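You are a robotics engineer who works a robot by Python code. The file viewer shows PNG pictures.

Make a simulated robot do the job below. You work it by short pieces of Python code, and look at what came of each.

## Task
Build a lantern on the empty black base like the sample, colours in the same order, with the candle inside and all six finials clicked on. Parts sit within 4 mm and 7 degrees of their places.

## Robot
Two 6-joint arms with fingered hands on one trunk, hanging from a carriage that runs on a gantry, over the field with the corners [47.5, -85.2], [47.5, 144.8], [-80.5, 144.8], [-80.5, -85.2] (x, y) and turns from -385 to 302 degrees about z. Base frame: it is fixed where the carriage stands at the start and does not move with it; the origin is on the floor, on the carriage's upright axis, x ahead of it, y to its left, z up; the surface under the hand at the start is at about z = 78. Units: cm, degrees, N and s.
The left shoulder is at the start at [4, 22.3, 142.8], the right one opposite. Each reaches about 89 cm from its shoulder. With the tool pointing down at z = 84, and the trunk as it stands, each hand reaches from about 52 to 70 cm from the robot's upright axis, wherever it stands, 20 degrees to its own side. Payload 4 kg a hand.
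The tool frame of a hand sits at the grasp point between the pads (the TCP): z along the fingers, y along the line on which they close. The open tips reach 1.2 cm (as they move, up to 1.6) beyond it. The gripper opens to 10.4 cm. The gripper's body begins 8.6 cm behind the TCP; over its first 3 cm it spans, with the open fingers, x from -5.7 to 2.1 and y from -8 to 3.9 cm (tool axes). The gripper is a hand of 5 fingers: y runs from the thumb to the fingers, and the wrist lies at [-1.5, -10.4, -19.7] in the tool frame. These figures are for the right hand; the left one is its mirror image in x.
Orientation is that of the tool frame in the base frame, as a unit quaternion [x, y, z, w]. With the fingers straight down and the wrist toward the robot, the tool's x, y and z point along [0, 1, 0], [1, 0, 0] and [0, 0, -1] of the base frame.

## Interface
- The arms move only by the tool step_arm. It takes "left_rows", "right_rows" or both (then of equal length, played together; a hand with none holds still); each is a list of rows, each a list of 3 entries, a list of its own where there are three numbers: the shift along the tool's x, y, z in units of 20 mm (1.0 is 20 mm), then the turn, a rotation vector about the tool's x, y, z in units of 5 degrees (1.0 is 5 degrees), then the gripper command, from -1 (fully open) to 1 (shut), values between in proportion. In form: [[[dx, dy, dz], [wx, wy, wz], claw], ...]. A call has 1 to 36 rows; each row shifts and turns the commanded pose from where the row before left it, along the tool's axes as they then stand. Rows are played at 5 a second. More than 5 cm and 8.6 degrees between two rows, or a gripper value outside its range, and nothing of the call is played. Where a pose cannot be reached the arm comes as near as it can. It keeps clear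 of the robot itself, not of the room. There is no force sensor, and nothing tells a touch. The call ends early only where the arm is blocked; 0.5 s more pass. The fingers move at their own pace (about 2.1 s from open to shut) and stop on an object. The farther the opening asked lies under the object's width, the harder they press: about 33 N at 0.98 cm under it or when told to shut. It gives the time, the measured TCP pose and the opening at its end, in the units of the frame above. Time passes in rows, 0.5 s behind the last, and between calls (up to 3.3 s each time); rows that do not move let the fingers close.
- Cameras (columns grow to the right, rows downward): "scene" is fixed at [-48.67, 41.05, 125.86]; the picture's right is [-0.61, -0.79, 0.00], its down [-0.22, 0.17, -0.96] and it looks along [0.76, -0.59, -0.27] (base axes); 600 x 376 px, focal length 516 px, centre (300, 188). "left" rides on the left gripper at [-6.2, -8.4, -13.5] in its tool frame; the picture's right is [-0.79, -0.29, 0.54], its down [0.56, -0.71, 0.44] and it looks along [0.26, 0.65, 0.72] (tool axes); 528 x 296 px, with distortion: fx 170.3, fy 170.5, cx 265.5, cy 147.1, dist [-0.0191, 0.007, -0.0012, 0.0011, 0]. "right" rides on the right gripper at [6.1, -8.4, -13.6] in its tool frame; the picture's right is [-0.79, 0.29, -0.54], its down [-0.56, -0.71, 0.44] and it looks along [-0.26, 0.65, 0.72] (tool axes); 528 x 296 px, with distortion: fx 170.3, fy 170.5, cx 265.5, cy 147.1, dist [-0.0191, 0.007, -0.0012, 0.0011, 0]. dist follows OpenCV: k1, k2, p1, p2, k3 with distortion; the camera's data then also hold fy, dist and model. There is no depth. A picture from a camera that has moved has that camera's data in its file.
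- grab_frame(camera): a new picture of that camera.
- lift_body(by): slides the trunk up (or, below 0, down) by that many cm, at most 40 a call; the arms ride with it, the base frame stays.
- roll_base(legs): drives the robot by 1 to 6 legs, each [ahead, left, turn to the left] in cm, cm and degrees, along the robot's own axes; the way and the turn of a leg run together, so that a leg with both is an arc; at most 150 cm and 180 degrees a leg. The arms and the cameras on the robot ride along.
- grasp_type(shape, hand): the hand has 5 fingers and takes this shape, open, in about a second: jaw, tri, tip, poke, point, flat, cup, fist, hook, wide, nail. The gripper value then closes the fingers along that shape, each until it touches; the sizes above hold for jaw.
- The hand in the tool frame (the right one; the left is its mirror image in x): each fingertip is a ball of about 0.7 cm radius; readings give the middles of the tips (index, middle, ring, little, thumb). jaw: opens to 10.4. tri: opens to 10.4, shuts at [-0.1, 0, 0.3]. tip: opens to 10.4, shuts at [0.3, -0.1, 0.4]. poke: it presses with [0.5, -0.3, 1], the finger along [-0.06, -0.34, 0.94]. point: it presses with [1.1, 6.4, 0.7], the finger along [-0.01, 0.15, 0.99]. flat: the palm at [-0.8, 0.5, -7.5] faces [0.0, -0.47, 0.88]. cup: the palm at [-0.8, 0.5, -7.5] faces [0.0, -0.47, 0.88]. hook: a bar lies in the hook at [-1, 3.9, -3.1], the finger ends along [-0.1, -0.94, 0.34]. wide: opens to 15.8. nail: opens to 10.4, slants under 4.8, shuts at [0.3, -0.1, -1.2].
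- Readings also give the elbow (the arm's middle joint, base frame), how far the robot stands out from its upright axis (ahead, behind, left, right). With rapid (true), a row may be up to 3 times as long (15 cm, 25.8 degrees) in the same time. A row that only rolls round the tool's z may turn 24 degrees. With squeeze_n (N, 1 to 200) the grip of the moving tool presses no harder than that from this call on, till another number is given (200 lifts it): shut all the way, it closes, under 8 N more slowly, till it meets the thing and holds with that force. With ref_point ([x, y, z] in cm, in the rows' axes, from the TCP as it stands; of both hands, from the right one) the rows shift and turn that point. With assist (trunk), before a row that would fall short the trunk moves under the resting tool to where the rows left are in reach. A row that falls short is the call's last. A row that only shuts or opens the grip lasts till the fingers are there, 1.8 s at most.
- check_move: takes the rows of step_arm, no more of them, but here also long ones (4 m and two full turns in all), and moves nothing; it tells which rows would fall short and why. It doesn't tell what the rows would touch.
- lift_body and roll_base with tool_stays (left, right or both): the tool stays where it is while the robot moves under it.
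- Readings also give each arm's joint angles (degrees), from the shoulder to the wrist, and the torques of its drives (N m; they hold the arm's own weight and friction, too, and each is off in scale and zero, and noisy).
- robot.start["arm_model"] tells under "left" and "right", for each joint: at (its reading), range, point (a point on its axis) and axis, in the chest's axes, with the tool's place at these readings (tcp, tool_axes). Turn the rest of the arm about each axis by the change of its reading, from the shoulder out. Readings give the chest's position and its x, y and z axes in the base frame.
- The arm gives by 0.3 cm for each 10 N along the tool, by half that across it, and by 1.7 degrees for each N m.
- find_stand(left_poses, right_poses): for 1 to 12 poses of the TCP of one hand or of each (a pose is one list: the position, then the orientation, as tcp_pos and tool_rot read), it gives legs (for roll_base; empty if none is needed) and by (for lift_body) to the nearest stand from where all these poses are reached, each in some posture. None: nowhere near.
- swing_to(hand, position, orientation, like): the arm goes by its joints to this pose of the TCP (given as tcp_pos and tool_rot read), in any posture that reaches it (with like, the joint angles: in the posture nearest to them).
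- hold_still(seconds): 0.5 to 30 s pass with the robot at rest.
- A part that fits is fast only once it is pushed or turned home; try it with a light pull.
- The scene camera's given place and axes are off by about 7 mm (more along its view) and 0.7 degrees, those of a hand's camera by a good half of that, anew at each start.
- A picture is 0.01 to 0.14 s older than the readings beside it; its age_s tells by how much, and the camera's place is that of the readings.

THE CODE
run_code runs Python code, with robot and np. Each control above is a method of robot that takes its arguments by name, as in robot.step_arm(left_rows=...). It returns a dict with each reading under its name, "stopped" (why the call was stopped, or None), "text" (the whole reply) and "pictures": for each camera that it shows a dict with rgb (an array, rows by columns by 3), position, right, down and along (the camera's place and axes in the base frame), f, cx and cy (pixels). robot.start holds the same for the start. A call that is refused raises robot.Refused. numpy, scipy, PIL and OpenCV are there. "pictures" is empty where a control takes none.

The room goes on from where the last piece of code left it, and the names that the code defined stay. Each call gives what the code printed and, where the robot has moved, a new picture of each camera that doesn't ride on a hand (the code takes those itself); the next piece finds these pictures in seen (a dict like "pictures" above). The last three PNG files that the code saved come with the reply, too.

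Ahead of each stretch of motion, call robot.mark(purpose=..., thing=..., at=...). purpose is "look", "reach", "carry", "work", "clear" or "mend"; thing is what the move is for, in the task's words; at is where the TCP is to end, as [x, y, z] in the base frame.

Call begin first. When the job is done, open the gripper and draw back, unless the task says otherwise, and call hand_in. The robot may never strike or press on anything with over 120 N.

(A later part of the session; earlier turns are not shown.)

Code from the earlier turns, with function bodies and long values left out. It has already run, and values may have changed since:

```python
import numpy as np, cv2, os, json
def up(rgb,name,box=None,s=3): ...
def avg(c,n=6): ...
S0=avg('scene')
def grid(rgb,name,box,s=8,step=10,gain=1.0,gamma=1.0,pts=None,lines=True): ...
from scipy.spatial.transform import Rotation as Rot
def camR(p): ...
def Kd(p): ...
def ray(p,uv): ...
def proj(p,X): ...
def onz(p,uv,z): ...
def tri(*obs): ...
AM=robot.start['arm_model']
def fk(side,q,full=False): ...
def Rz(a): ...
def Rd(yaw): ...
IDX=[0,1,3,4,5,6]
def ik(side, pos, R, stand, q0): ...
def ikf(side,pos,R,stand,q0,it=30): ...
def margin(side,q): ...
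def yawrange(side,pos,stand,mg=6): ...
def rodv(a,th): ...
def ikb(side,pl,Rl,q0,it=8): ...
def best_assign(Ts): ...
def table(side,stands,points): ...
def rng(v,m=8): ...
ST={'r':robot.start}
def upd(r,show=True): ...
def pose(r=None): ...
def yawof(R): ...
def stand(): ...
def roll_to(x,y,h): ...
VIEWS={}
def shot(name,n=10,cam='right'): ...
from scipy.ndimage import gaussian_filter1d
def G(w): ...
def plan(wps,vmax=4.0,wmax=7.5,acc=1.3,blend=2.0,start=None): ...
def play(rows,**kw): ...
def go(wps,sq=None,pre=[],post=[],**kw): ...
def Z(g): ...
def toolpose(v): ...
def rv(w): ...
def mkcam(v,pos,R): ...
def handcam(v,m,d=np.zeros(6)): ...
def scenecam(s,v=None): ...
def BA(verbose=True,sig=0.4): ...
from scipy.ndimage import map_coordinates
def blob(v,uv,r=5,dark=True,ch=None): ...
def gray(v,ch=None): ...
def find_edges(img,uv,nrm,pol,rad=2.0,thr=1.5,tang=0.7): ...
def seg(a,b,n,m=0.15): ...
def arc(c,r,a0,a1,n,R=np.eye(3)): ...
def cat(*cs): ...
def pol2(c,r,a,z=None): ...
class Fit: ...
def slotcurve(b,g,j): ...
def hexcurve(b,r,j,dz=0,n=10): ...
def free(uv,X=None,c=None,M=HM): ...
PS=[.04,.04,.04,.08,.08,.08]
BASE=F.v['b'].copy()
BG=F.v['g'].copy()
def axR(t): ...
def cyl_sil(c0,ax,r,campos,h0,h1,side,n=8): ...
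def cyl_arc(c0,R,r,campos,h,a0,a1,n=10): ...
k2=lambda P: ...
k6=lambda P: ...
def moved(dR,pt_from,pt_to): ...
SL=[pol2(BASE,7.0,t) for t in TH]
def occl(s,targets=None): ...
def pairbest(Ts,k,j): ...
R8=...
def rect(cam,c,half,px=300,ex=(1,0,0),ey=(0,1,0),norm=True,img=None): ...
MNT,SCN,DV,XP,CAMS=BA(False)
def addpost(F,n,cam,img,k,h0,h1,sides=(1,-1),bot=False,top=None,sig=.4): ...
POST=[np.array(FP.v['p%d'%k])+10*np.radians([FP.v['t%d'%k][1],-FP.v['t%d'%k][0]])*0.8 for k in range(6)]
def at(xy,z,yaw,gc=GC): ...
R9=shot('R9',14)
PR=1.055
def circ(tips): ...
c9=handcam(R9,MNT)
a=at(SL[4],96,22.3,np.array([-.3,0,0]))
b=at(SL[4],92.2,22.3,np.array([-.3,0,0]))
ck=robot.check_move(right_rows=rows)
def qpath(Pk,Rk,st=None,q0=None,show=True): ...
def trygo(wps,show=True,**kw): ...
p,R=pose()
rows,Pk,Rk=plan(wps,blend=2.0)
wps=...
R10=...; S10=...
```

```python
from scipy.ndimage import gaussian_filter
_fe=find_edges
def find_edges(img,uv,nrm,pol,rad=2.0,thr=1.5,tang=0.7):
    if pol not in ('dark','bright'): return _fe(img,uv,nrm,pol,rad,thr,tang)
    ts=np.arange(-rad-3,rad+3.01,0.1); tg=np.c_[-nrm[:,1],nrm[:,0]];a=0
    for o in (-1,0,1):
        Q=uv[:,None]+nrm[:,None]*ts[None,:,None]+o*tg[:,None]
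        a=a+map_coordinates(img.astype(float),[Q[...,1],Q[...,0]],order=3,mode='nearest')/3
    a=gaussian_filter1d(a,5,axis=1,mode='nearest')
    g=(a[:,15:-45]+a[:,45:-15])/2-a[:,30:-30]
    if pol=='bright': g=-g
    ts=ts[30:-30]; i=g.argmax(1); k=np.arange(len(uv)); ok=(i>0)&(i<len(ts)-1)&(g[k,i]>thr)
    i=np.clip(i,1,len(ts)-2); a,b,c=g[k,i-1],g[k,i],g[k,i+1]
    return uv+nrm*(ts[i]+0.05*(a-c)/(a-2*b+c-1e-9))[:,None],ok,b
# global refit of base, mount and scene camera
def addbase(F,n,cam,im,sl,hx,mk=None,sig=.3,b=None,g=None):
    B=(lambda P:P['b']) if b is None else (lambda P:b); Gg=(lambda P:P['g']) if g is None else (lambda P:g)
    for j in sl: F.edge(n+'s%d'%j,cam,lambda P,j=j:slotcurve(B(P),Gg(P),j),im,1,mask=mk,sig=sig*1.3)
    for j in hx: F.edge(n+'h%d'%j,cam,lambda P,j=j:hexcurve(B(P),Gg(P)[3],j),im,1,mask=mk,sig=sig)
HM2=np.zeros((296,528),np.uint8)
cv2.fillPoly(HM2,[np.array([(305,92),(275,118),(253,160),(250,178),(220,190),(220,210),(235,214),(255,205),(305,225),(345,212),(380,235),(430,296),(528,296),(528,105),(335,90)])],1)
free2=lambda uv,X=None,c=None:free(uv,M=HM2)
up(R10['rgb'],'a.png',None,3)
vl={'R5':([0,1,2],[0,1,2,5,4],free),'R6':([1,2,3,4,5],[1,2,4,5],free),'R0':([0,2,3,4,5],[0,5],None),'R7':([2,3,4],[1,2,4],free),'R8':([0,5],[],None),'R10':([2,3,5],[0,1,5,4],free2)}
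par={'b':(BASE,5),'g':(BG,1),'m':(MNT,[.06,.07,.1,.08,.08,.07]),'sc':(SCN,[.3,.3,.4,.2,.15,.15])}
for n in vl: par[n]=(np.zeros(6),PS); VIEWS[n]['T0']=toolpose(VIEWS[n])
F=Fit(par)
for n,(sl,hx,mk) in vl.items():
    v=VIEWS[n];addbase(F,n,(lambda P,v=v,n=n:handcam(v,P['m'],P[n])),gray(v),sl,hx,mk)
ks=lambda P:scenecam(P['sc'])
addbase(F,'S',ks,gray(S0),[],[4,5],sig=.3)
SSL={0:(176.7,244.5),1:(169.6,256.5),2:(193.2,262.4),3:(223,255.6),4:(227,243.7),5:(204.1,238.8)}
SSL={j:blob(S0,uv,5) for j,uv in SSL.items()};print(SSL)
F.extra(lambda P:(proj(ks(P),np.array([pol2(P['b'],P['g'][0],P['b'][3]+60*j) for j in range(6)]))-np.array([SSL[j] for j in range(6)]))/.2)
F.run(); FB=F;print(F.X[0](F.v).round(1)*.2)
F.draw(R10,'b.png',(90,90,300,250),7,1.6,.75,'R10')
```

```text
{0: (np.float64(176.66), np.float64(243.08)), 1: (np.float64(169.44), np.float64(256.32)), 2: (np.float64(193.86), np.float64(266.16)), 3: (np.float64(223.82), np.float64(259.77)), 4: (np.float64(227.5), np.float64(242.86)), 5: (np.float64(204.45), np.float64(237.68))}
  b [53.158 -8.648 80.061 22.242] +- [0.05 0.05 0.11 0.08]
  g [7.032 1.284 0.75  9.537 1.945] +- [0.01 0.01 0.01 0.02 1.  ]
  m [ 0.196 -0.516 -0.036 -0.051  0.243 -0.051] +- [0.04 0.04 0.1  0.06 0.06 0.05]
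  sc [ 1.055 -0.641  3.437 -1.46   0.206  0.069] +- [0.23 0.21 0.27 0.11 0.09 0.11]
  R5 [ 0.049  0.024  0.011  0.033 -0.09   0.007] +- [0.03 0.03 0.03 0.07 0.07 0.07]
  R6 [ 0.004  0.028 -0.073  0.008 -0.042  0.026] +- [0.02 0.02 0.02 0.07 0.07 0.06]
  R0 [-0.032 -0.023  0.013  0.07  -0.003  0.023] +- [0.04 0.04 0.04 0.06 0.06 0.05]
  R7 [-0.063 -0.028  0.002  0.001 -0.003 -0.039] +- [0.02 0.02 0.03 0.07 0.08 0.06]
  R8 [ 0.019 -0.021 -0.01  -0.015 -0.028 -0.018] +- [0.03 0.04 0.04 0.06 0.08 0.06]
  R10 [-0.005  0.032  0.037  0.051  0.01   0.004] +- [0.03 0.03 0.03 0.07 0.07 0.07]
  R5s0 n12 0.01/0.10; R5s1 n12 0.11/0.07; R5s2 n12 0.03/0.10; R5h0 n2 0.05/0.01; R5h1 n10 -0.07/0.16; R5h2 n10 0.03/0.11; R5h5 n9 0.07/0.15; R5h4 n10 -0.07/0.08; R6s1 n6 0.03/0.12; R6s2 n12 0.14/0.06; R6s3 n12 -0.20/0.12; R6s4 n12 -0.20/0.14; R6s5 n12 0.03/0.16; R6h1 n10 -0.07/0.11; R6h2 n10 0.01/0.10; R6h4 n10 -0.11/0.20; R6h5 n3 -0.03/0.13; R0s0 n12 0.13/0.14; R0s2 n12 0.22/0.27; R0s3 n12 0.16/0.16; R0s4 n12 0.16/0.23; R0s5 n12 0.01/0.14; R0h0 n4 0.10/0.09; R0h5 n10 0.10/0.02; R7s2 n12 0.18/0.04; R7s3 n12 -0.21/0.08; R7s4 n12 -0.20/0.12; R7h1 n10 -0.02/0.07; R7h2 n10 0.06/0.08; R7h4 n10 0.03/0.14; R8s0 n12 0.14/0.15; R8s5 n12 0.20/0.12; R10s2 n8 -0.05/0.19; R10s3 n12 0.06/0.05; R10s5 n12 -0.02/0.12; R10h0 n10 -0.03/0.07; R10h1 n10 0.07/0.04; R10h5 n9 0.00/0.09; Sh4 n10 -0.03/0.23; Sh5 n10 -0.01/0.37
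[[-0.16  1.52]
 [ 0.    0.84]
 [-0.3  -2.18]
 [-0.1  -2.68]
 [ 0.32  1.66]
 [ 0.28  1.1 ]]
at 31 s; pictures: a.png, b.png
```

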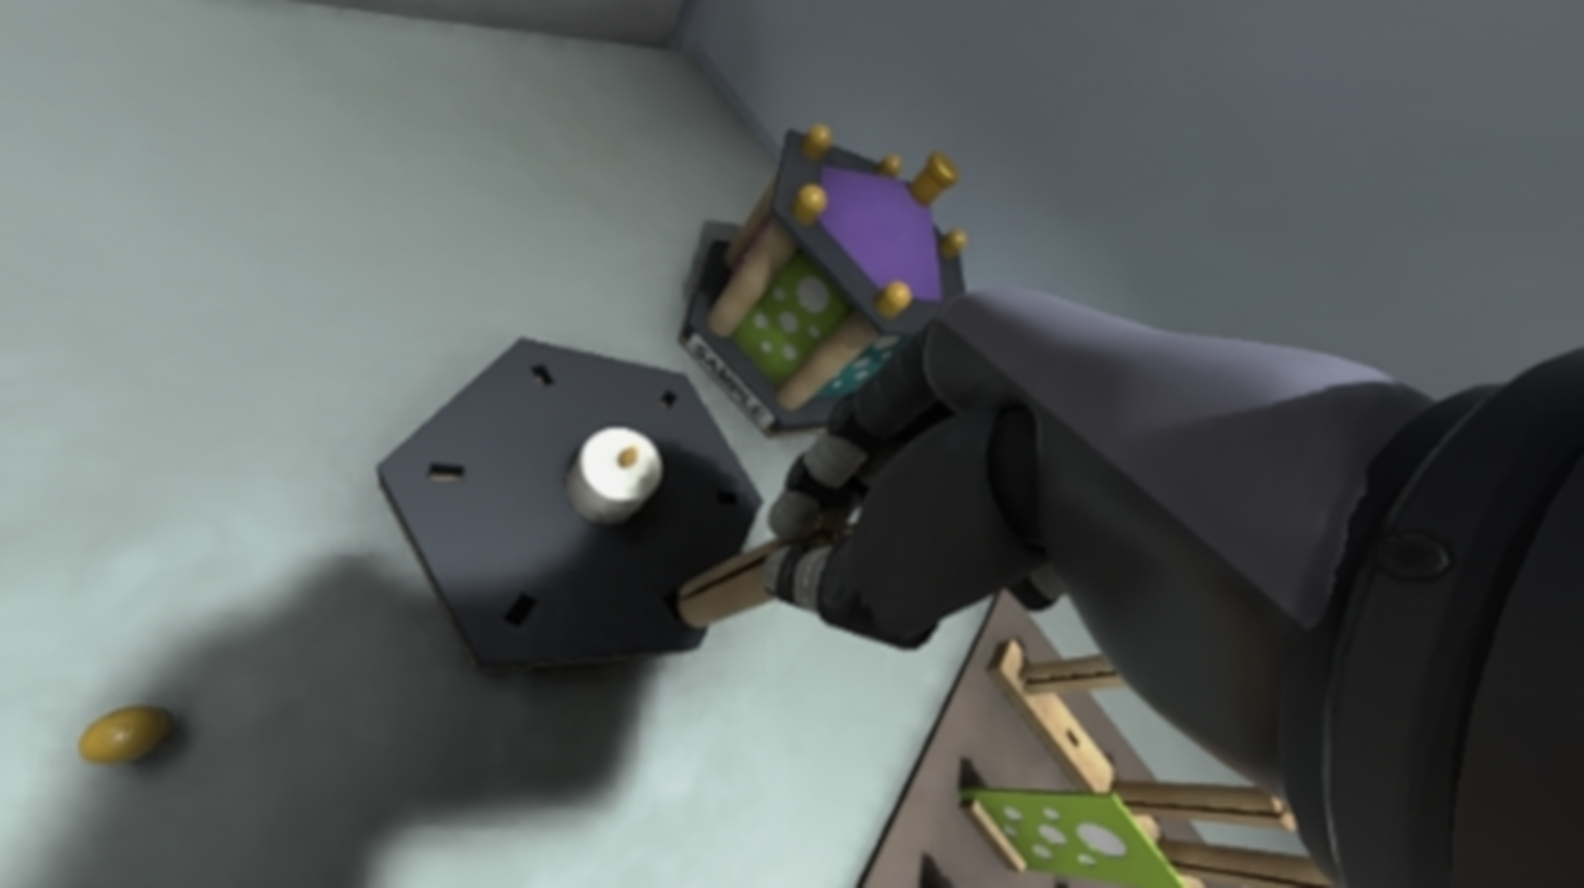

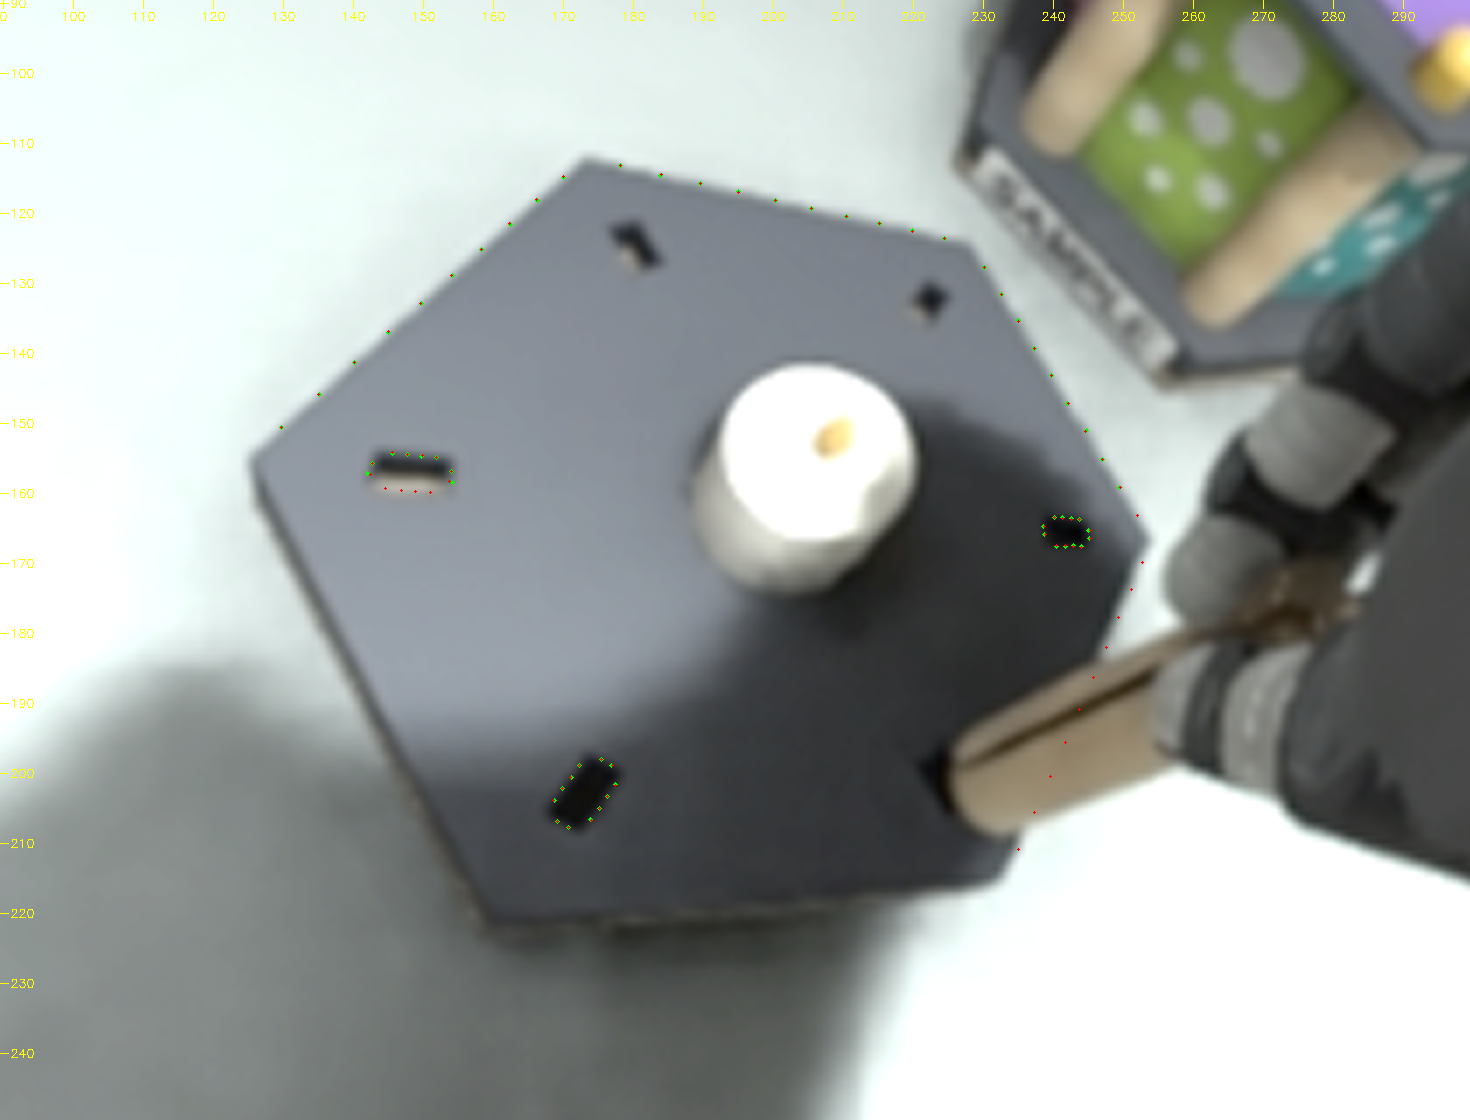

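```python
def sblob(v,uv):
    g=gray(v);yy,xx=np.mgrid[0:376,0:600]
    for it in range(3):
        m=((xx-uv[0])/4.8)**2+((yy-uv[1])/2.2)**2<1
        bg=np.percentile(g[m],65);w=np.clip(bg-g[m]-4,0,None);uv=((w*xx[m]).sum()/w.sum(),(w*yy[m]).sum()/w.sum())
    return np.round(uv,2)
SSL={0:(176.7,244.5),1:(169.6,256.5),2:(193.2,262.4),3:(223,255.6),4:(227,243.7),5:(204.1,238.8)}
SSL={j:sblob(S0,uv) for j,uv in SSL.items()};print(SSL)
F.v['sc']=SCN.copy();F.v['b']=BASE.copy();F.v['g']=BG.copy()
F.run();print(F.X[0](F.v).round(1).T*.2)
```

```text
{0: array([176.47, 244.44]), 1: array([169.57, 256.27]), 2: array([193.21, 262.46]), 3: array([222.96, 255.66]), 4: array([227.02, 243.86]), 5: array([203.98, 238.49])}
  b [53.093 -8.706 80.307 22.281] +- [0.05 0.05 0.11 0.08]
  g [6.984 1.278 0.746 9.48  1.945] +- [0.01 0.01 0.01 0.02 1.  ]
  m [ 0.201 -0.522 -0.157 -0.045  0.208 -0.065] +- [0.04 0.04 0.1  0.06 0.06 0.05]
  sc [-0.626  0.13   1.471 -0.35   0.234  0.636] +- [0.23 0.21 0.27 0.11 0.09 0.11]
  R5 [ 0.051  0.008 -0.031  0.015 -0.085  0.013] +- [0.03 0.03 0.03 0.07 0.07 0.07]
  R6 [ 0.008  0.02  -0.056  0.003 -0.047  0.033] +- [0.02 0.02 0.02 0.07 0.07 0.06]
  R0 [-0.004 -0.001  0.016  0.079 -0.018 -0.005] +- [0.04 0.04 0.04 0.06 0.06 0.05]
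  R7 [-0.057 -0.032  0.038 -0.    -0.004 -0.033] +- [0.02 0.02 0.03 0.07 0.08 0.06]
  R8 [-0.012  0.006  0.009  0.026  0.018  0.024] +- [0.03 0.04 0.04 0.06 0.08 0.06]
  R10 [ 0.016 -0.002  0.024  0.013 -0.003  0.001] +- [0.03 0.03 0.03 0.07 0.07 0.07]
  R5s0 n12 0.02/0.09; R5s1 n12 0.11/0.08; R5s2 n12 0.03/0.09; R5h0 n2 0.03/0.01; R5h1 n10 -0.11/0.16; R5h2 n10 -0.01/0.12; R5h5 n9 0.04/0.15; R5h4 n10 -0.10/0.08; R6s1 n6 0.02/0.12; R6s2 n12 0.15/0.08; R6s3 n12 -0.20/0.12; R6s4 n12 -0.20/0.14; R6s5 n12 0.03/0.15; R6h1 n10 -0.06/0.10; R6h2 n10 0.03/0.10; R6h4 n10 -0.09/0.20; R6h5 n3 -0.01/0.13; R0s0 n12 0.13/0.14; R0s2 n12 0.21/0.22; R0s3 n12 0.15/0.15; R0s4 n12 0.15/0.18; R0s5 n12 0.01/0.14; R0h0 n4 0.05/0.09; R0h5 n10 0.04/0.02; R7s2 n12 0.18/0.05; R7s3 n12 -0.21/0.10; R7s4 n12 -0.19/0.11; R7h1 n10 0.00/0.08; R7h2 n10 0.08/0.08; R7h4 n10 0.06/0.14; R8s0 n12 0.13/0.14; R8s5 n12 0.18/0.07; R10s2 n8 -0.06/0.19; R10s3 n12 0.06/0.06; R10s5 n12 -0.02/0.11; R10h0 n10 -0.03/0.07; R10h1 n10 0.06/0.05; R10h5 n9 -0.00/0.09; Sh4 n10 0.03/0.10; Sh5 n10 -0.04/0.39
[[-0.12 -0.12  0.06  0.04 -0.04  0.2 ]
 [ 0.02  0.02 -0.04  0.02  0.02  0.22]]
at 31 s; pictures: none, as the robot has not moved
```

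```python
BASE=FB.v['b'].copy();BG=FB.v['g'].copy();MNT=FB.v['m'].copy();SCN=FB.v['sc'].copy();Sc=scenecam(SCN)
TH=BASE[3]+60*np.arange(6); SL=[pol2(BASE,BG[0],t) for t in TH]
def postR(P): return axR(P['t'])@Rz(P['y'][0])
def groove(P,cam,side,h0,h1,n=10,r=None):
    R=postR(P);o=R@pol2((0,0,0),r or PR-0.03,60*side);return seg(P['h']+o+R[:,2]*h0,P['h']+o+R[:,2]*h1,n,0)
def heldfit(v,S,j,inner0,sl,hx,Lg=9.0,gside=None,scene=True,show=True,mk=free2,hs=(5.3,3.8),sg=None,sh=(0.5,6.5),h0=None):
    v['T0']=toolpose(v);c0=handcam(v,MNT);cc,rr=circ(v['tips'])
    h=c0['tp']+c0['tR']@np.r_[cc*.6,Lg] if h0 is None else h0
    F=Fit({'d':(np.zeros(6),PS),'h':(h,2),'t':((0,0),4),'y':(inner0,20),'r':(PR,.03),'rs':(PR,.05)})
    cam=lambda P:handcam(v,MNT,P['d']);im=gray(v);ks=lambda P:Sc;cp=c0['position']
    addbase(F,'H',cam,im,sl,hx,mk,b=BASE,g=BG)
    ax=lambda P:axR(P['t'])[:,2]
    F.edge('Hsil-',cam,lambda P:cyl_sil(P['h'],ax(P),P['r'][0],cp,.3,hs[0],-1,10),v['rgb'])
    F.edge('Hsil+',cam,lambda P:cyl_sil(P['h'],ax(P),P['r'][0],cp,.3,hs[1],1,10),v['rgb'])
    F.edge('Hbot',cam,lambda P:cyl_arc(P['h'],axR(P['t']),P['r'][0],cp,0,-70,70,12),v['rgb'])
    if scene:
        for sd in (1,-1): F.edge('Ssil%d'%sd,ks,lambda P,sd=sd:cyl_sil(P['h'],ax(P),P['rs'][0],Sc['position'],*sh,sd,14),S['rgb'],thr=4)
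    def tipc(P):
        c=cam(P);o=c['tR'].T@(P['h']-c['tp']);a=c['tR'].T@ax(P);X=o+a*(0.3-o[2])/a[2]
        return np.r_[(X[:2]-cc)/0.08,(o[2]-Lg)/0.12]
    F.extra(tipc)
    F.run((5,2.5,1.5),show=False)
    if gside: F.edge('Hgr',cam,lambda P:groove(P,None,gside,.6,4.5),im,'dark',thr=2,rad=3)
    if sg: F.edge('Sgr',ks,lambda P:groove(P,None,sg,*sh,n=16),gray(S),'dark',thr=2,sig=.5,rad=2)
    F.run((1.5,1.2),show=show)
    P=F.v;c=cam(P);F.c=c
    if show: print('  tipres',tipc(P),'in tool',c['tR'].T@(P['h']-c['tp']),'tenon tip - slot',P['h']-ax(P)*1.1-SL[j],'yaw err',(P['y'][0]-TH[j]-180+180)%360-180)
    return F
F=heldfit(R10,S10,4,75,[2,3,5],[0,1,5],gside=1,sg=1)
F.draw(R10,'a.png',(205,160,295,225),14,1.5,.75,'H');F.draw(S10,'b.png',(210,180,250,250),16,1,.9,'S')
F9=Fit({'h':((69.62,-42.83,80.15),.05),'t':((1.5,.5),1),'y':(90,20)})
ax=lambda P:axR(P['t'])[:,2];k9=lambda P:c9
c9=handcam(R9,MNT);F9.edge('s',k9,lambda P:cyl_sil(P['h'],ax(P),PR,c9['position'],2.3,6,-1,10),R9['rgb']);F9.edge('s',k9,lambda P:cyl_sil(P['h'],ax(P),PR,c9['position'],2.8,4.3,1,10),R9['rgb'])
F9.edge('g',k9,lambda P:groove(P,None,1,.6,4.5),gray(R9),'dark',thr=2,rad=3);F9.run()
for k in (1,2,3):
    F9=Fit({'h':((*POST[k],80.15),.05),'t':((0,0),.3),'y':(90,20)});c8=handcam(R8,MNT,FB.v['R8']);k8=lambda P:c8
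    for sd in (1,-1):F9.edge('s',k8,lambda P,sd=sd:cyl_sil(P['h'],ax(P),PR,c8['position'],3,7,sd,10),R8['rgb'])
    F9.edge('g',k8,lambda P:groove(P,None,1,1.5,8),gray(R8),'dark',thr=2,rad=3);print(k,F9.run(show=False)['y'])
```

```text
d [ 0.    -0.022  0.037  0.049 -0.013 -0.017] +- [0.02 0.02 0.03 0.06 0.07 0.06]
  h [ 51.929 -16.053  83.099] +- [0.05 0.02 0.11]
  t [1.68  1.968] +- [0.3  0.61]
  y [76.873] +- [0.85]
  r [1.081] +- [0.01]
  rs [1.031] +- [0.01]
  Hs2 n8 -0.03/0.20; Hs3 n12 0.05/0.09; Hs5 n12 -0.02/0.10; Hh0 n10 -0.03/0.07; Hh1 n10 0.06/0.05; Hh5 n9 -0.02/0.09; Hsil- n10 -0.06/0.29; Hsil+ n10 0.01/0.23; Hbot n12 0.01/0.09; Ssil1 n14 -0.06/0.16; Ssil-1 n14 0.07/0.11; Hgr n10 -0.01/0.04; Sgr n13 0.07/0.28
  tipres [ 0.05 -0.74 -0.58] in tool [-0.43 -0.2   8.93] tenon tip - slot [-0.26 -0.39  1.69] yaw err -5.408075983716913
  h [ 69.551 -42.828  80.148] +- [0.05 0.03 0.05]
  t [ 1.455 -1.316] +- [0.33 0.85]
  y [88.074] +- [1.04]
  s n10 -0.17/0.10; s n8 -0.35/0.33; g n10 0.00/0.06
1 [90.76]
2 [91.29]
3 [87.48]
at 31 s; pictures: a.png, b.png
```

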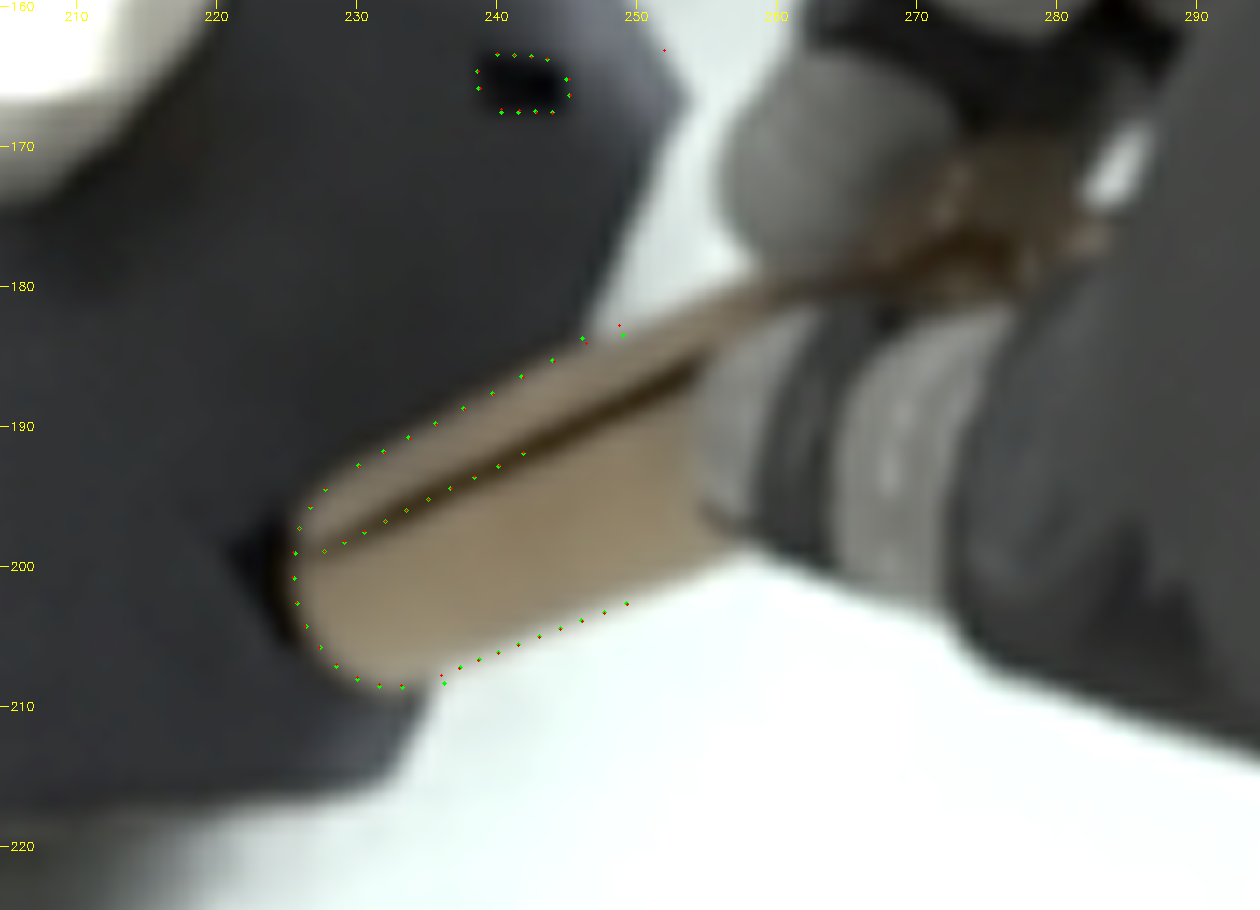

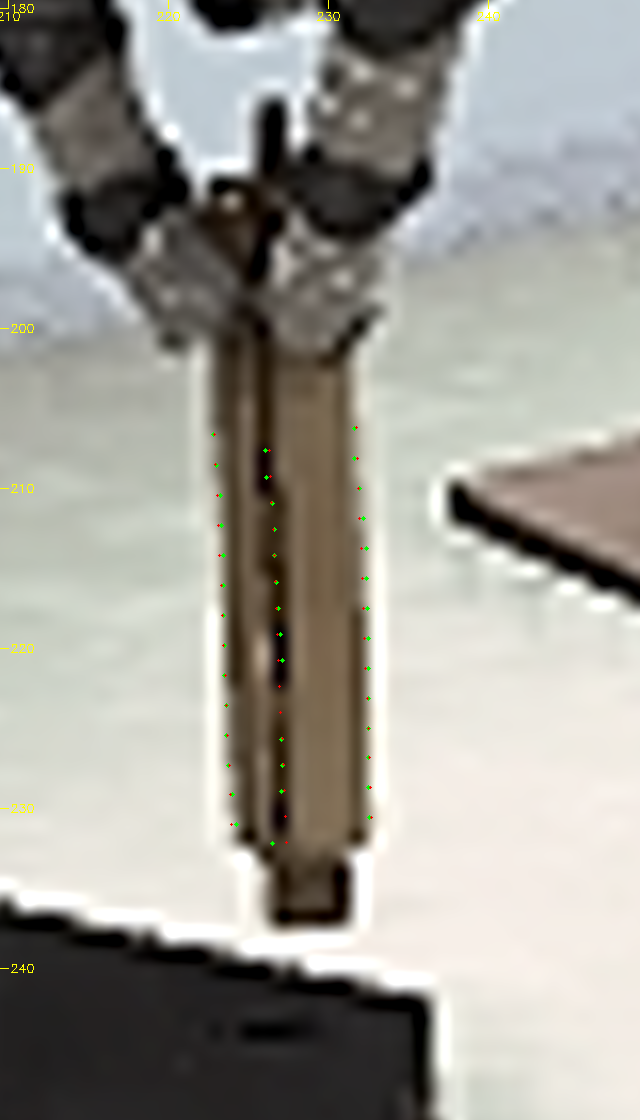

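```python
P=F.v;R_=postR(P)
for ln in (1.0,1.1,1.2,1.3):
    C=np.array([P['h']+R_@np.array([a*.58,b*.31,-ln]) for a in (1,-1) for b in (1,-1)]);print(ln,proj(Sc,C).round(2).tolist())
print('shoulder',proj(Sc,cyl_arc(P['h'],axR(P['t']),PR,Sc['position'],0,-90,90,5)[0]).tolist())
print('pin',proj(Sc,P['h']+R_[:,2]*11.35),'top',proj(Sc,cyl_arc(P['h'],axR(P['t']),PR,Sc['position'],10,180,230,2)[0]))
g=gray(S10);print(g[228:241,222:235].round(0).astype(int));print(g[182:196,221:231].round(0).astype(int))
```

```text
1.0 [[226.66, 237.52], [225.89, 236.76], [231.36, 236.82], [230.57, 236.06]]
1.1 [[226.68, 237.92], [225.91, 237.15], [231.38, 237.21], [230.59, 236.45]]
1.2 [[226.7, 238.32], [225.92, 237.55], [231.39, 237.61], [230.6, 236.85]]
1.3 [[226.71, 238.72], [225.94, 237.95], [231.41, 238.01], [230.62, 237.25]]
shoulder [[223.97433346231054, 233.02990089800772], [225.31144329422176, 233.9540830742489], [228.51551746856157, 234.19733802383448], [231.679110985161, 233.61172546872797], [232.92705780478744, 232.55096217627445]]
pin [226.5  186.34] top [[226.69 190.91]
 [223.22 191.43]]
[[224 248 147  50 100  22  93  98  96  97  71 248 239]
 [225 249 147  44  98  24  94  98  97  99  72 250 241]
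 [225 244 141  45  95   4  99  98  99  99  76 216 243]
 [228 245 194  38  92   3  95  97  98  97  72 211 244]
 [227 238 169  19  72  43  83  99  99  85  48 245 240]
 [225 231 250 253  33  49  60  75  61 108 255 247 237]
 [228 230 235 253 169  22  50  38  38   7 255 240 238]
 [227 228 230 250 157  27  38  57  45  10 255 240 237]
 [231 229 225 248 148  35  56  58  52  12 255 232 227]
 [239 236 231 242 180  10  18  19  10  65 253 229 232]
 [255 255 252 242 251 226 240 255 255 253 243 236 239]
 [  2  83 136 255 255 255 254 247 239 235 238 236 236]
 [ 19   8   0   4   2  92  74 255 255 255 255 252 248]]
[[202 221 192 200 246 225 212 203 217 132]
 [199 200 206 206 202 197 198 199 221 133]
 [198 198 197 197 199 197 197 201 194  60]
 [197 199 197 198 204 218 221 211 226  60]
 [197 197 197 201 225  90  47 247 100 181]
 [196 197 198 204 190  26   0 218 101  74]
 [213 196 197 206 197  24   7 247 124  89]
 [195 206 198 209 203  17   6 110   0  73]
 [132 242 234 251 189   8  12  22  20  24]
 [  0 194   3   8  29  27  24  25  30  41]
 [  7 117  35 132  12  27  63  18  33  41]
 [ 60  24  15  30  21   6   6 108  10  37]
 [ 57  37  19  32  48   3  27 140  74   8]
 [ 64  74  37  23  43   1 158  69 114 146]]
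at 31 s; pictures: none, as the robot has not moved
```

```python
TL=1.12
def posttarget(F,j,dz,off=(0,0)):
    P=F.v;dR=Rz(TH[j]+180)@postR(P).T;tip=P['h']-axR(P['t'])[:,2]*TL
    return SL[j]+[off[0],off[1],dz]+dR@(F.c['tp']-tip),dR@F.c['tR']
F=heldfit(R10,S10,4,76,[2,3,5],[0,1,5],Lg=8.85,gside=1,sg=1,show=False);print(F.v['h'],F.v['t'],F.v['y']);F10=F
a=posttarget(F,4,0.9);b=posttarget(F,4,0.35)
go([(*a,1.0),(*b,1.0)],vmax=0.8,wmax=2.5,acc=0.5,blend=0.3,start=(F.c['tp'],F.c['tR']))
R11=shot('R11',16);print(R11['tips'],circ(R11['tips'])); S11=avg('scene',4)
F=heldfit(R11,S11,4,82,[2,3,5],[0,1,5],Lg=8.85,gside=1,sg=1,h0=SL[4]+[0,0,1.5])
print('pose err',F.c['tp']-b[0],np.degrees(Rot.from_matrix(F.c['tR']@b[1].T).as_rotvec()))
F.draw(R11,'a.png',(205,160,295,225),14,1.5,.75,'H');F.draw(S11,'b.png',(210,185,250,255),16,1,.9,'S')
```

```text
[ 51.88 -16.03  83.22] [1.8  2.42] [77.06]
t 32.8 pos [ 51.83 -14.87  90.54] yaw 27.74 ztilt [ 2.33 -1.68] w 1.02 q [-25.  29.   0. 112.  12. -48.  18.] stand [-0.11, 1.38, 30.7] 142.79  
   rows 5 err [ 0.04  0.03 -0.02] [ 0.03  0.24 -0.18]
[[ 0.65  0.52  0.19]
 [-0.99  1.44  0.37]
 [-2.72 -0.53 -6.63]
 [-4.35 -0.67 -7.12]
 [-0.12 -1.23  0.15]] (array([-0.68,  0.06]), np.float64(1.4106769826831749))
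  d [ 0.036 -0.021  0.027  0.019 -0.025 -0.004] +- [0.02 0.02 0.03 0.07 0.07 0.06]
  h [ 52.169 -15.537  81.72 ] +- [0.05 0.03 0.11]
  t [ 0.262 -0.021] +- [0.33 0.63]
  y [79.413] +- [1.26]
  r [1.059] +- [0.02]
  rs [1.046] +- [0.01]
  Hs2 n8 0.07/0.07; Hs3 n12 0.02/0.11; Hs5 n11 0.19/0.20; Hh0 n10 0.00/0.06; Hh1 n10 0.05/0.07; Hh5 n7 0.02/0.07; Hsil+ n9 -0.03/0.20; Hbot n9 0.03/0.16; Ssil1 n14 0.00/0.14; Ssil-1 n14 0.00/0.14; Hgr n10 0.01/0.16; Sgr n10 -0.04/0.19
  tipres [-0.98 -1.02 -0.03] in tool [-0.34 -0.2   8.85] tenon tip - slot [0.02 0.09 0.31] yaw err -2.8681973094838895
pose err [ 0.02  0.02 -0.01] [ 0.02  0.17 -0.14]
at 33 s; pictures: scene, a.png, b.png
```

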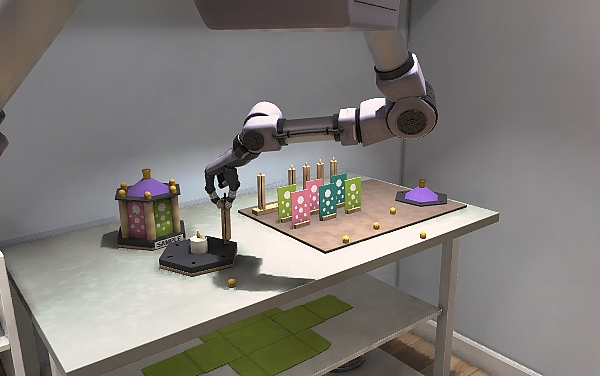

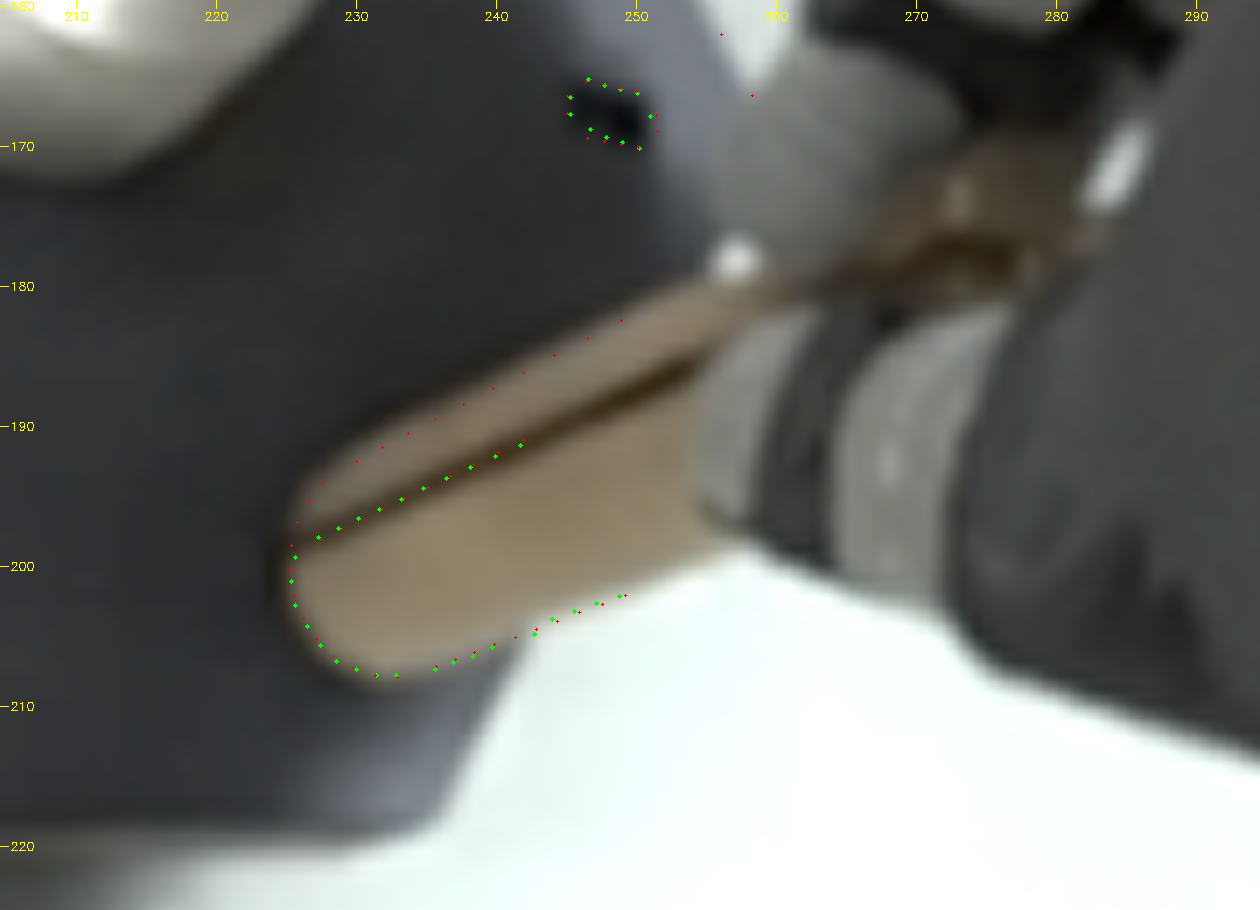

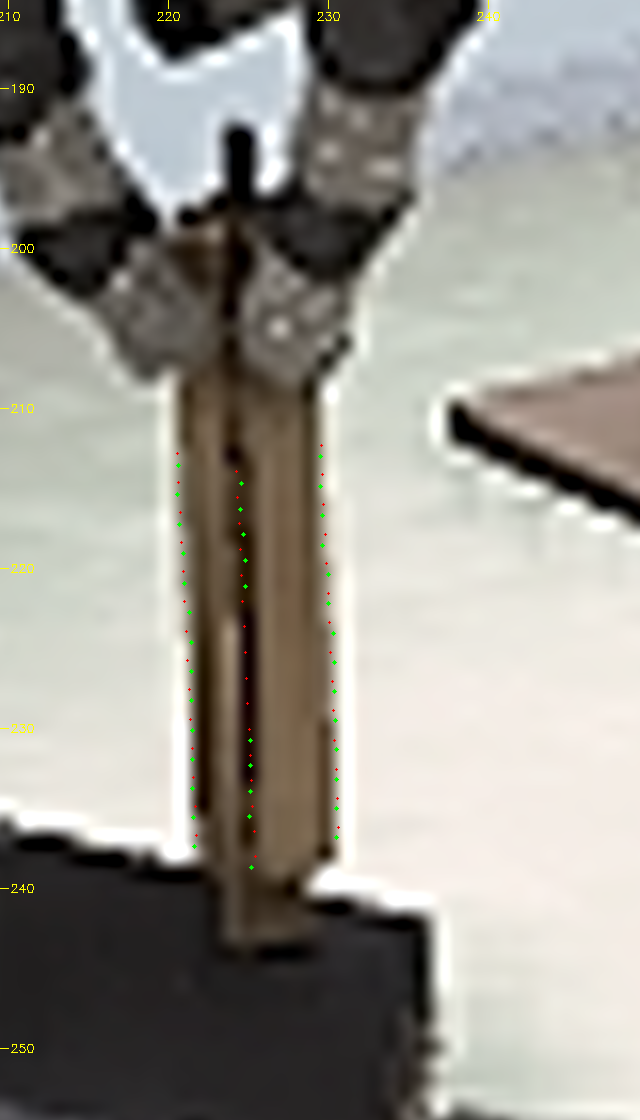

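```python
def lin(rgb,gm=2.2): return 255*(rgb.astype(float)/255)**gm
v=R11
for gm in (1.0,1.6,2.2):
    im=lin(v['rgb'],gm);P=F.v;ax_=axR(P['t'])[:,2];o=[]
    for sd,h1 in ((1,4.3),(-1,6)):
        X,T=cyl_sil(P['h'],ax_,PR,F.c['position'],.2,h1,sd,14);uv=proj(F.c,X);t=proj(F.c,X+.02*T)-uv;t/=np.linalg.norm(t,axis=1)[:,None];n=np.c_[-t[:,1],t[:,0]]
        q,ok,st=find_edges(im,uv,n,0,3,.1);print(gm,sd,((q-uv)*n).sum(1).round(2))
print(gray(R11)[180:212,238].round(0),gray(R10)[180:212,238].round(0))
print(gray(R11)[178:210,248].round(0),gray(R10)[178:210,248].round(0))
```

```text
1.0 1 [ 0.15  0.2   0.2   5.05  2.83  1.99  0.77 -0.14 -0.2  -0.17 -0.14 -0.02  0.04  0.06]
1.0 -1 [ 0.73  0.85  0.88  0.86 -3.2  -3.37  0.49  0.49  0.52  0.46  0.4   0.33  0.31  0.2 ]
1.6 1 [ 0.08  0.14  0.16 11.88  3.05  2.16  0.86  0.01 -0.07 -0.02 -0.    0.13  0.18  0.19]
1.6 -1 [ 0.53  0.66  0.7   0.66 -3.09 -3.21  0.28  0.29  0.31  0.25  0.2   0.15  0.13  0.04]
2.2 1 [ 0.01  0.08  0.12 -2.97  3.25  2.33  0.97  0.14  0.04  0.1   0.13  0.24  0.3   0.29]
2.2 -1 [-2.64  0.51  0.56  0.51 -3.   -3.1  -3.17  0.14  0.16  0.1   0.04  0.02 -0.   -0.09]
[16. 16. 15. 15. 14. 13. 13. 22. 42. 53. 56. 53. 33. 22. 40. 59. 66. 67. 67. 68. 68. 69. 69. 70. 73. 77. 72. 57. 52. 53. 54. 58.] [ 17.  17.  16.  16.  16.  16.  15.  16.  28.  47.  56.  58.  52.  30.  22.  45.  61.  65.  65.  66.  66.  67.  68.  69.  72.  76.  89. 118. 146. 154. 155.
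 153.]
[ 18.  18.  18.  17.  28.  52.  63.  62.  59.  45.  21.  22.  47.  60.  62.  62.  62.  64.  65.  66.  67.  69.  71.  78. 104. 140. 156. 159. 160. 160. 159.
 161.] [ 28.  45.  61.  81.  93.  89.  70.  60.  59.  54.  32.  16.  36.  57.  63.  63.  64.  65.  66.  67.  69.  70.  72.  74.  86. 118. 152. 166. 167. 167. 168.
 168.]
at 33 s; pictures: none, as the robot has not moved
```

```python
def lin(rgb,gm=1.8,ref=100): return ref*(rgb.astype(float)/ref)**gm
def heldfit(v,S,j,inner0,sl,hx,Lg=8.85,gside=None,scene=True,show=True,mk=free2,hs=(5.3,3.8),sg=None,sh=(0.5,6.5),h0=None,ssd=(1,-1),hsd=(1,-1)):
    v['T0']=toolpose(v);c0=handcam(v,MNT);cc,rr=circ(v['tips'])
    h=c0['tp']+c0['tR']@np.r_[cc*.6,Lg] if h0 is None else h0
    F=Fit({'d':(np.zeros(6),PS),'h':(h,2),'t':((0,0),4),'y':(inner0,20),'r':(PR,.03),'rs':(PR,.03)})
    cam=lambda P:handcam(v,MNT,P['d']);im=gray(v);ks=lambda P:Sc;cp=c0['position'];L=lin(v['rgb'])
    addbase(F,'H',cam,im,sl,hx,mk,b=BASE,g=BG)
    ax=lambda P:axR(P['t'])[:,2]
    if -1 in hsd: F.edge('Hsil-',cam,lambda P:cyl_sil(P['h'],ax(P),P['r'][0],cp,.3,hs[0],-1,10),L,thr=1)
    if 1 in hsd: F.edge('Hsil+',cam,lambda P:cyl_sil(P['h'],ax(P),P['r'][0],cp,.3,hs[1],1,10),L,thr=1)
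    F.edge('Hbot',cam,lambda P:cyl_arc(P['h'],axR(P['t']),P['r'][0],cp,0,-70,70,12),L,thr=1)
    if scene:
        for sd in ssd: F.edge('Ssil%d'%sd,ks,lambda P,sd=sd:cyl_sil(P['h'],ax(P),P['rs'][0],Sc['position'],*sh,sd,14),S['rgb'],thr=4)
    def tipc(P):
        c=cam(P);o=c['tR'].T@(P['h']-c['tp']);a=c['tR'].T@ax(P);X=o+a*(0.3-o[2])/a[2]
        return np.r_[(X[:2]-cc)/0.1,(o[2]-Lg)/0.1]
    F.extra(tipc)
    F.run((3,1.5,1.0) if h0 is None else (2,1.2,1.0),show=False)
    if gside: F.edge('Hgr',cam,lambda P:groove(P,None,gside,.6,4.5),im,'dark',thr=2,rad=3)
    if sg: F.edge('Sgr',ks,lambda P:groove(P,None,sg,*sh,n=16),gray(S),'dark',thr=2,sig=.5,rad=2)
    F.run((1.0,1.0),show=show)
    P=F.v;c=cam(P);F.c=c
    print('  tipres',tipc(P),'in tool',c['tR'].T@(P['h']-c['tp']),'tenon tip - slot',P['h']-ax(P)*TL-SL[j],'yaw err %.1f'%((P['y'][0]-TH[j]-180+180)%360-180),'tilt',P['t'])
    return F
F10=heldfit(R10,S10,4,77,[2,3,5],[0,1,5],gside=1,sg=1,h0=F10.v['h'],show=False)
F=heldfit(R11,S11,4,80,[2,3,5],[0,1,5],gside=1,sg=1,h0=F.v['h'])
F.draw(R11,'a.png',(205,160,295,225),14,1.5,.75,'H')
g=gray(S11);print(g[234:247,220:233].round(0).astype(int));print(gray(S0)[241:247,220:233].round(0).astype(int))
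P=F.v;R_=postR(P);C=np.array([P['h']+R_@np.array([a*.58,b*.31,-TL]) for a in (1,-1) for b in (1,-1)]);print(proj(Sc,C).round(2).tolist())
print(proj(Sc,np.array([SL[4]+Rz(TH[4])@np.array([a*.64,b*.375,0]) for a in (-1,1) for b in (-1,1)])).round(2).tolist())
```

```text
tipres [-0.29 -0.63 -0.23] in tool [-0.45 -0.21  8.83] tenon tip - slot [-0.26 -0.41  1.77] yaw err -6.8 tilt [1.74 2.07]
  d [ 0.03  -0.027  0.036  0.018 -0.018 -0.015] +- [0.02 0.02 0.02 0.07 0.07 0.06]
  h [ 52.185 -15.517  81.795] +- [0.05 0.02 0.09]
  t [ 0.652 -0.107] +- [0.29 0.64]
  y [80.375] +- [0.84]
  r [1.081] +- [0.01]
  rs [1.047] +- [0.01]
  Hs2 n8 0.07/0.07; Hs3 n12 0.02/0.12; Hs5 n11 0.19/0.19; Hh0 n10 0.01/0.06; Hh1 n10 0.05/0.08; Hh5 n7 0.02/0.07; Hsil- n10 -0.06/0.13; Hsil+ n9 -0.04/0.11; Hbot n11 0.04/0.12; Ssil1 n14 -0.01/0.15; Ssil-1 n14 0.03/0.14; Hgr n10 0.02/0.10; Sgr n16 -0.04/0.17
  tipres [-1.1  -0.88 -0.69] in tool [-0.33 -0.16  8.78] tenon tip - slot [0.03 0.12 0.37] yaw err -1.9 tilt [ 0.65 -0.11]
[[231 255  20  50  83  34  84  96  93  94  67 252 238]
 [232 255  19  53  79  38  85  88  90  89  67 252 236]
 [234 254  98  46  75  18  84  88  89  91  65 253 232]
 [250 254  94  41  70  18  83  87  90  92  61 245 232]
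 [255 255 121  44  66  51  77  86  85  72  35 241 239]
 [  8   5   9  44  59  38  60  84  57  99 254 249 239]
 [ 25  24  21  13  57  33  30  24  13 178 255 255 255]
 [ 28  28  25  16  58  35  37  31  33  22  10   5  97]
 [ 27  27  24  16  59  37  48  46  48  52  33  30  25]
 [ 28  27  23  19  59  49  55  53  39  36  37  39  41]
 [ 27  27  24  14  13  23   1   0   0  13  31  36  36]
 [ 27  28  22  24  24  21  24  31  29  31  33  36  33]
 [ 28  34  23  25  26  26  26  27  29  27  29  31  31]]
[[ 90  91  92  92  91  90  88  82  75  65  57  48 108]
 [ 91  92  91  91  92  93  94  96 101  99  94  89  83]
 [ 91  91  91  92  97 106 114  99  64  42 103  95  94]
 [ 91  92  91  97  80   9   0   0  25  45  80  96  94]
 [ 92  92  91  93  99  85  91 115 108 104  98  95  94]
 [ 93  82  93  91  94  97  96  95  93  94  94  95  94]]
[[224.55, 243.39], [223.64, 242.53], [229.15, 242.52], [228.22, 241.67]]
[[225.09, 244.92], [223.89, 243.9], [230.09, 243.84], [228.86, 242.83]]
at 33 s; pictures: a.png
```

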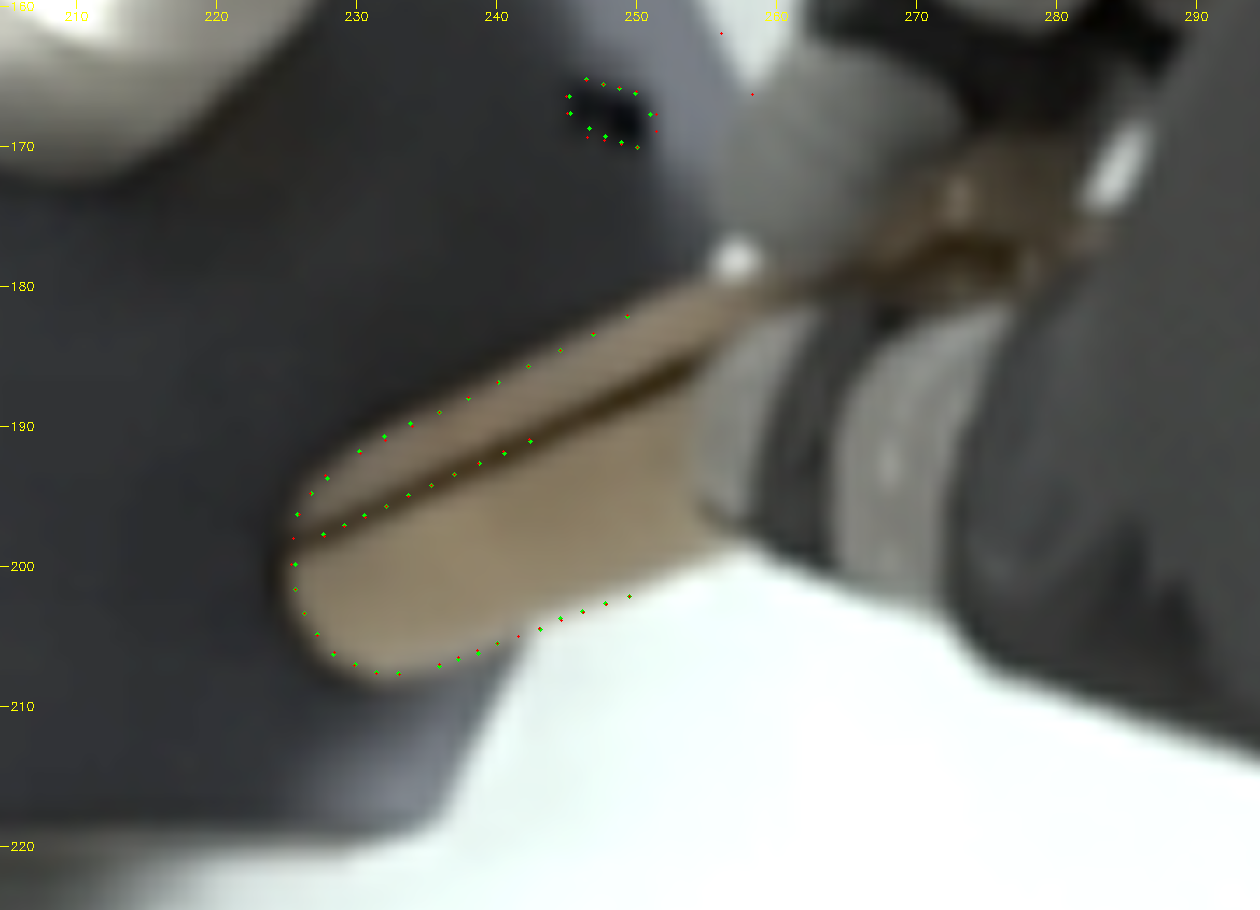

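```python
TL=1.18
def rows_through(poses,start,g=1.0):
    rows=[];p,R=start
    for q,Q in poses:
        rows.append([(R.T@(q-p)/2).tolist(),(np.degrees(Rot.from_matrix(R.T@Q).as_rotvec())/5).tolist(),g]);p,R=q,Q
    return rows
F11=F
ps=[posttarget(F,4,z) for z in (0.22,0.12,-0.05,-0.22,-0.4)]
play(rows_through(ps,(F.c['tp'],F.c['tR'])))
R12=shot('R12',12);print(R12['tips'],circ(R12['tips'])); S12=avg('scene',3)
F=heldfit(R12,S12,4,82,[2,3],[0,1,5],Lg=8.8,gside=1,sg=1,h0=SL[4]+[0,0,0.8],sh=(1.2,6.5),show=False)
print('pose err',F.c['tp']-ps[-1][0],np.degrees(Rot.from_matrix(F.c['tR']@ps[-1][1].T).as_rotvec()))
F.draw(R12,'a.png',(205,160,295,225),14,1.5,.75,'H');F.draw(S12,'b.png',(210,185,250,255),16,1.3,.8,'S')
```

```text
t 34.1 pos [ 51.9  -15.08  89.95] yaw 29.69 ztilt [ 2.59 -2.16] w 1.01 q [-25.  29.   0. 111.  14. -47.  16.] stand [-0.11, 1.38, 30.7] 142.79  
[[ 0.65  0.52  0.19]
 [-0.99  1.44  0.37]
 [-2.72 -0.53 -6.63]
 [-4.35 -0.67 -7.12]
 [-0.12 -1.23  0.15]] (array([-0.68,  0.06]), np.float64(1.4106769826831749))
  tipres [-1.02 -1.47 -0.6 ] in tool [-0.32 -0.19  8.74] tenon tip - slot [ 0.09 -0.05 -0.29] yaw err -0.8 tilt [ 0.28 -0.43]
pose err [ 0.07 -0.08  0.07] [ 0.17 -0.28 -0.07]
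at 34 s; pictures: scene, a.png, b.png
```

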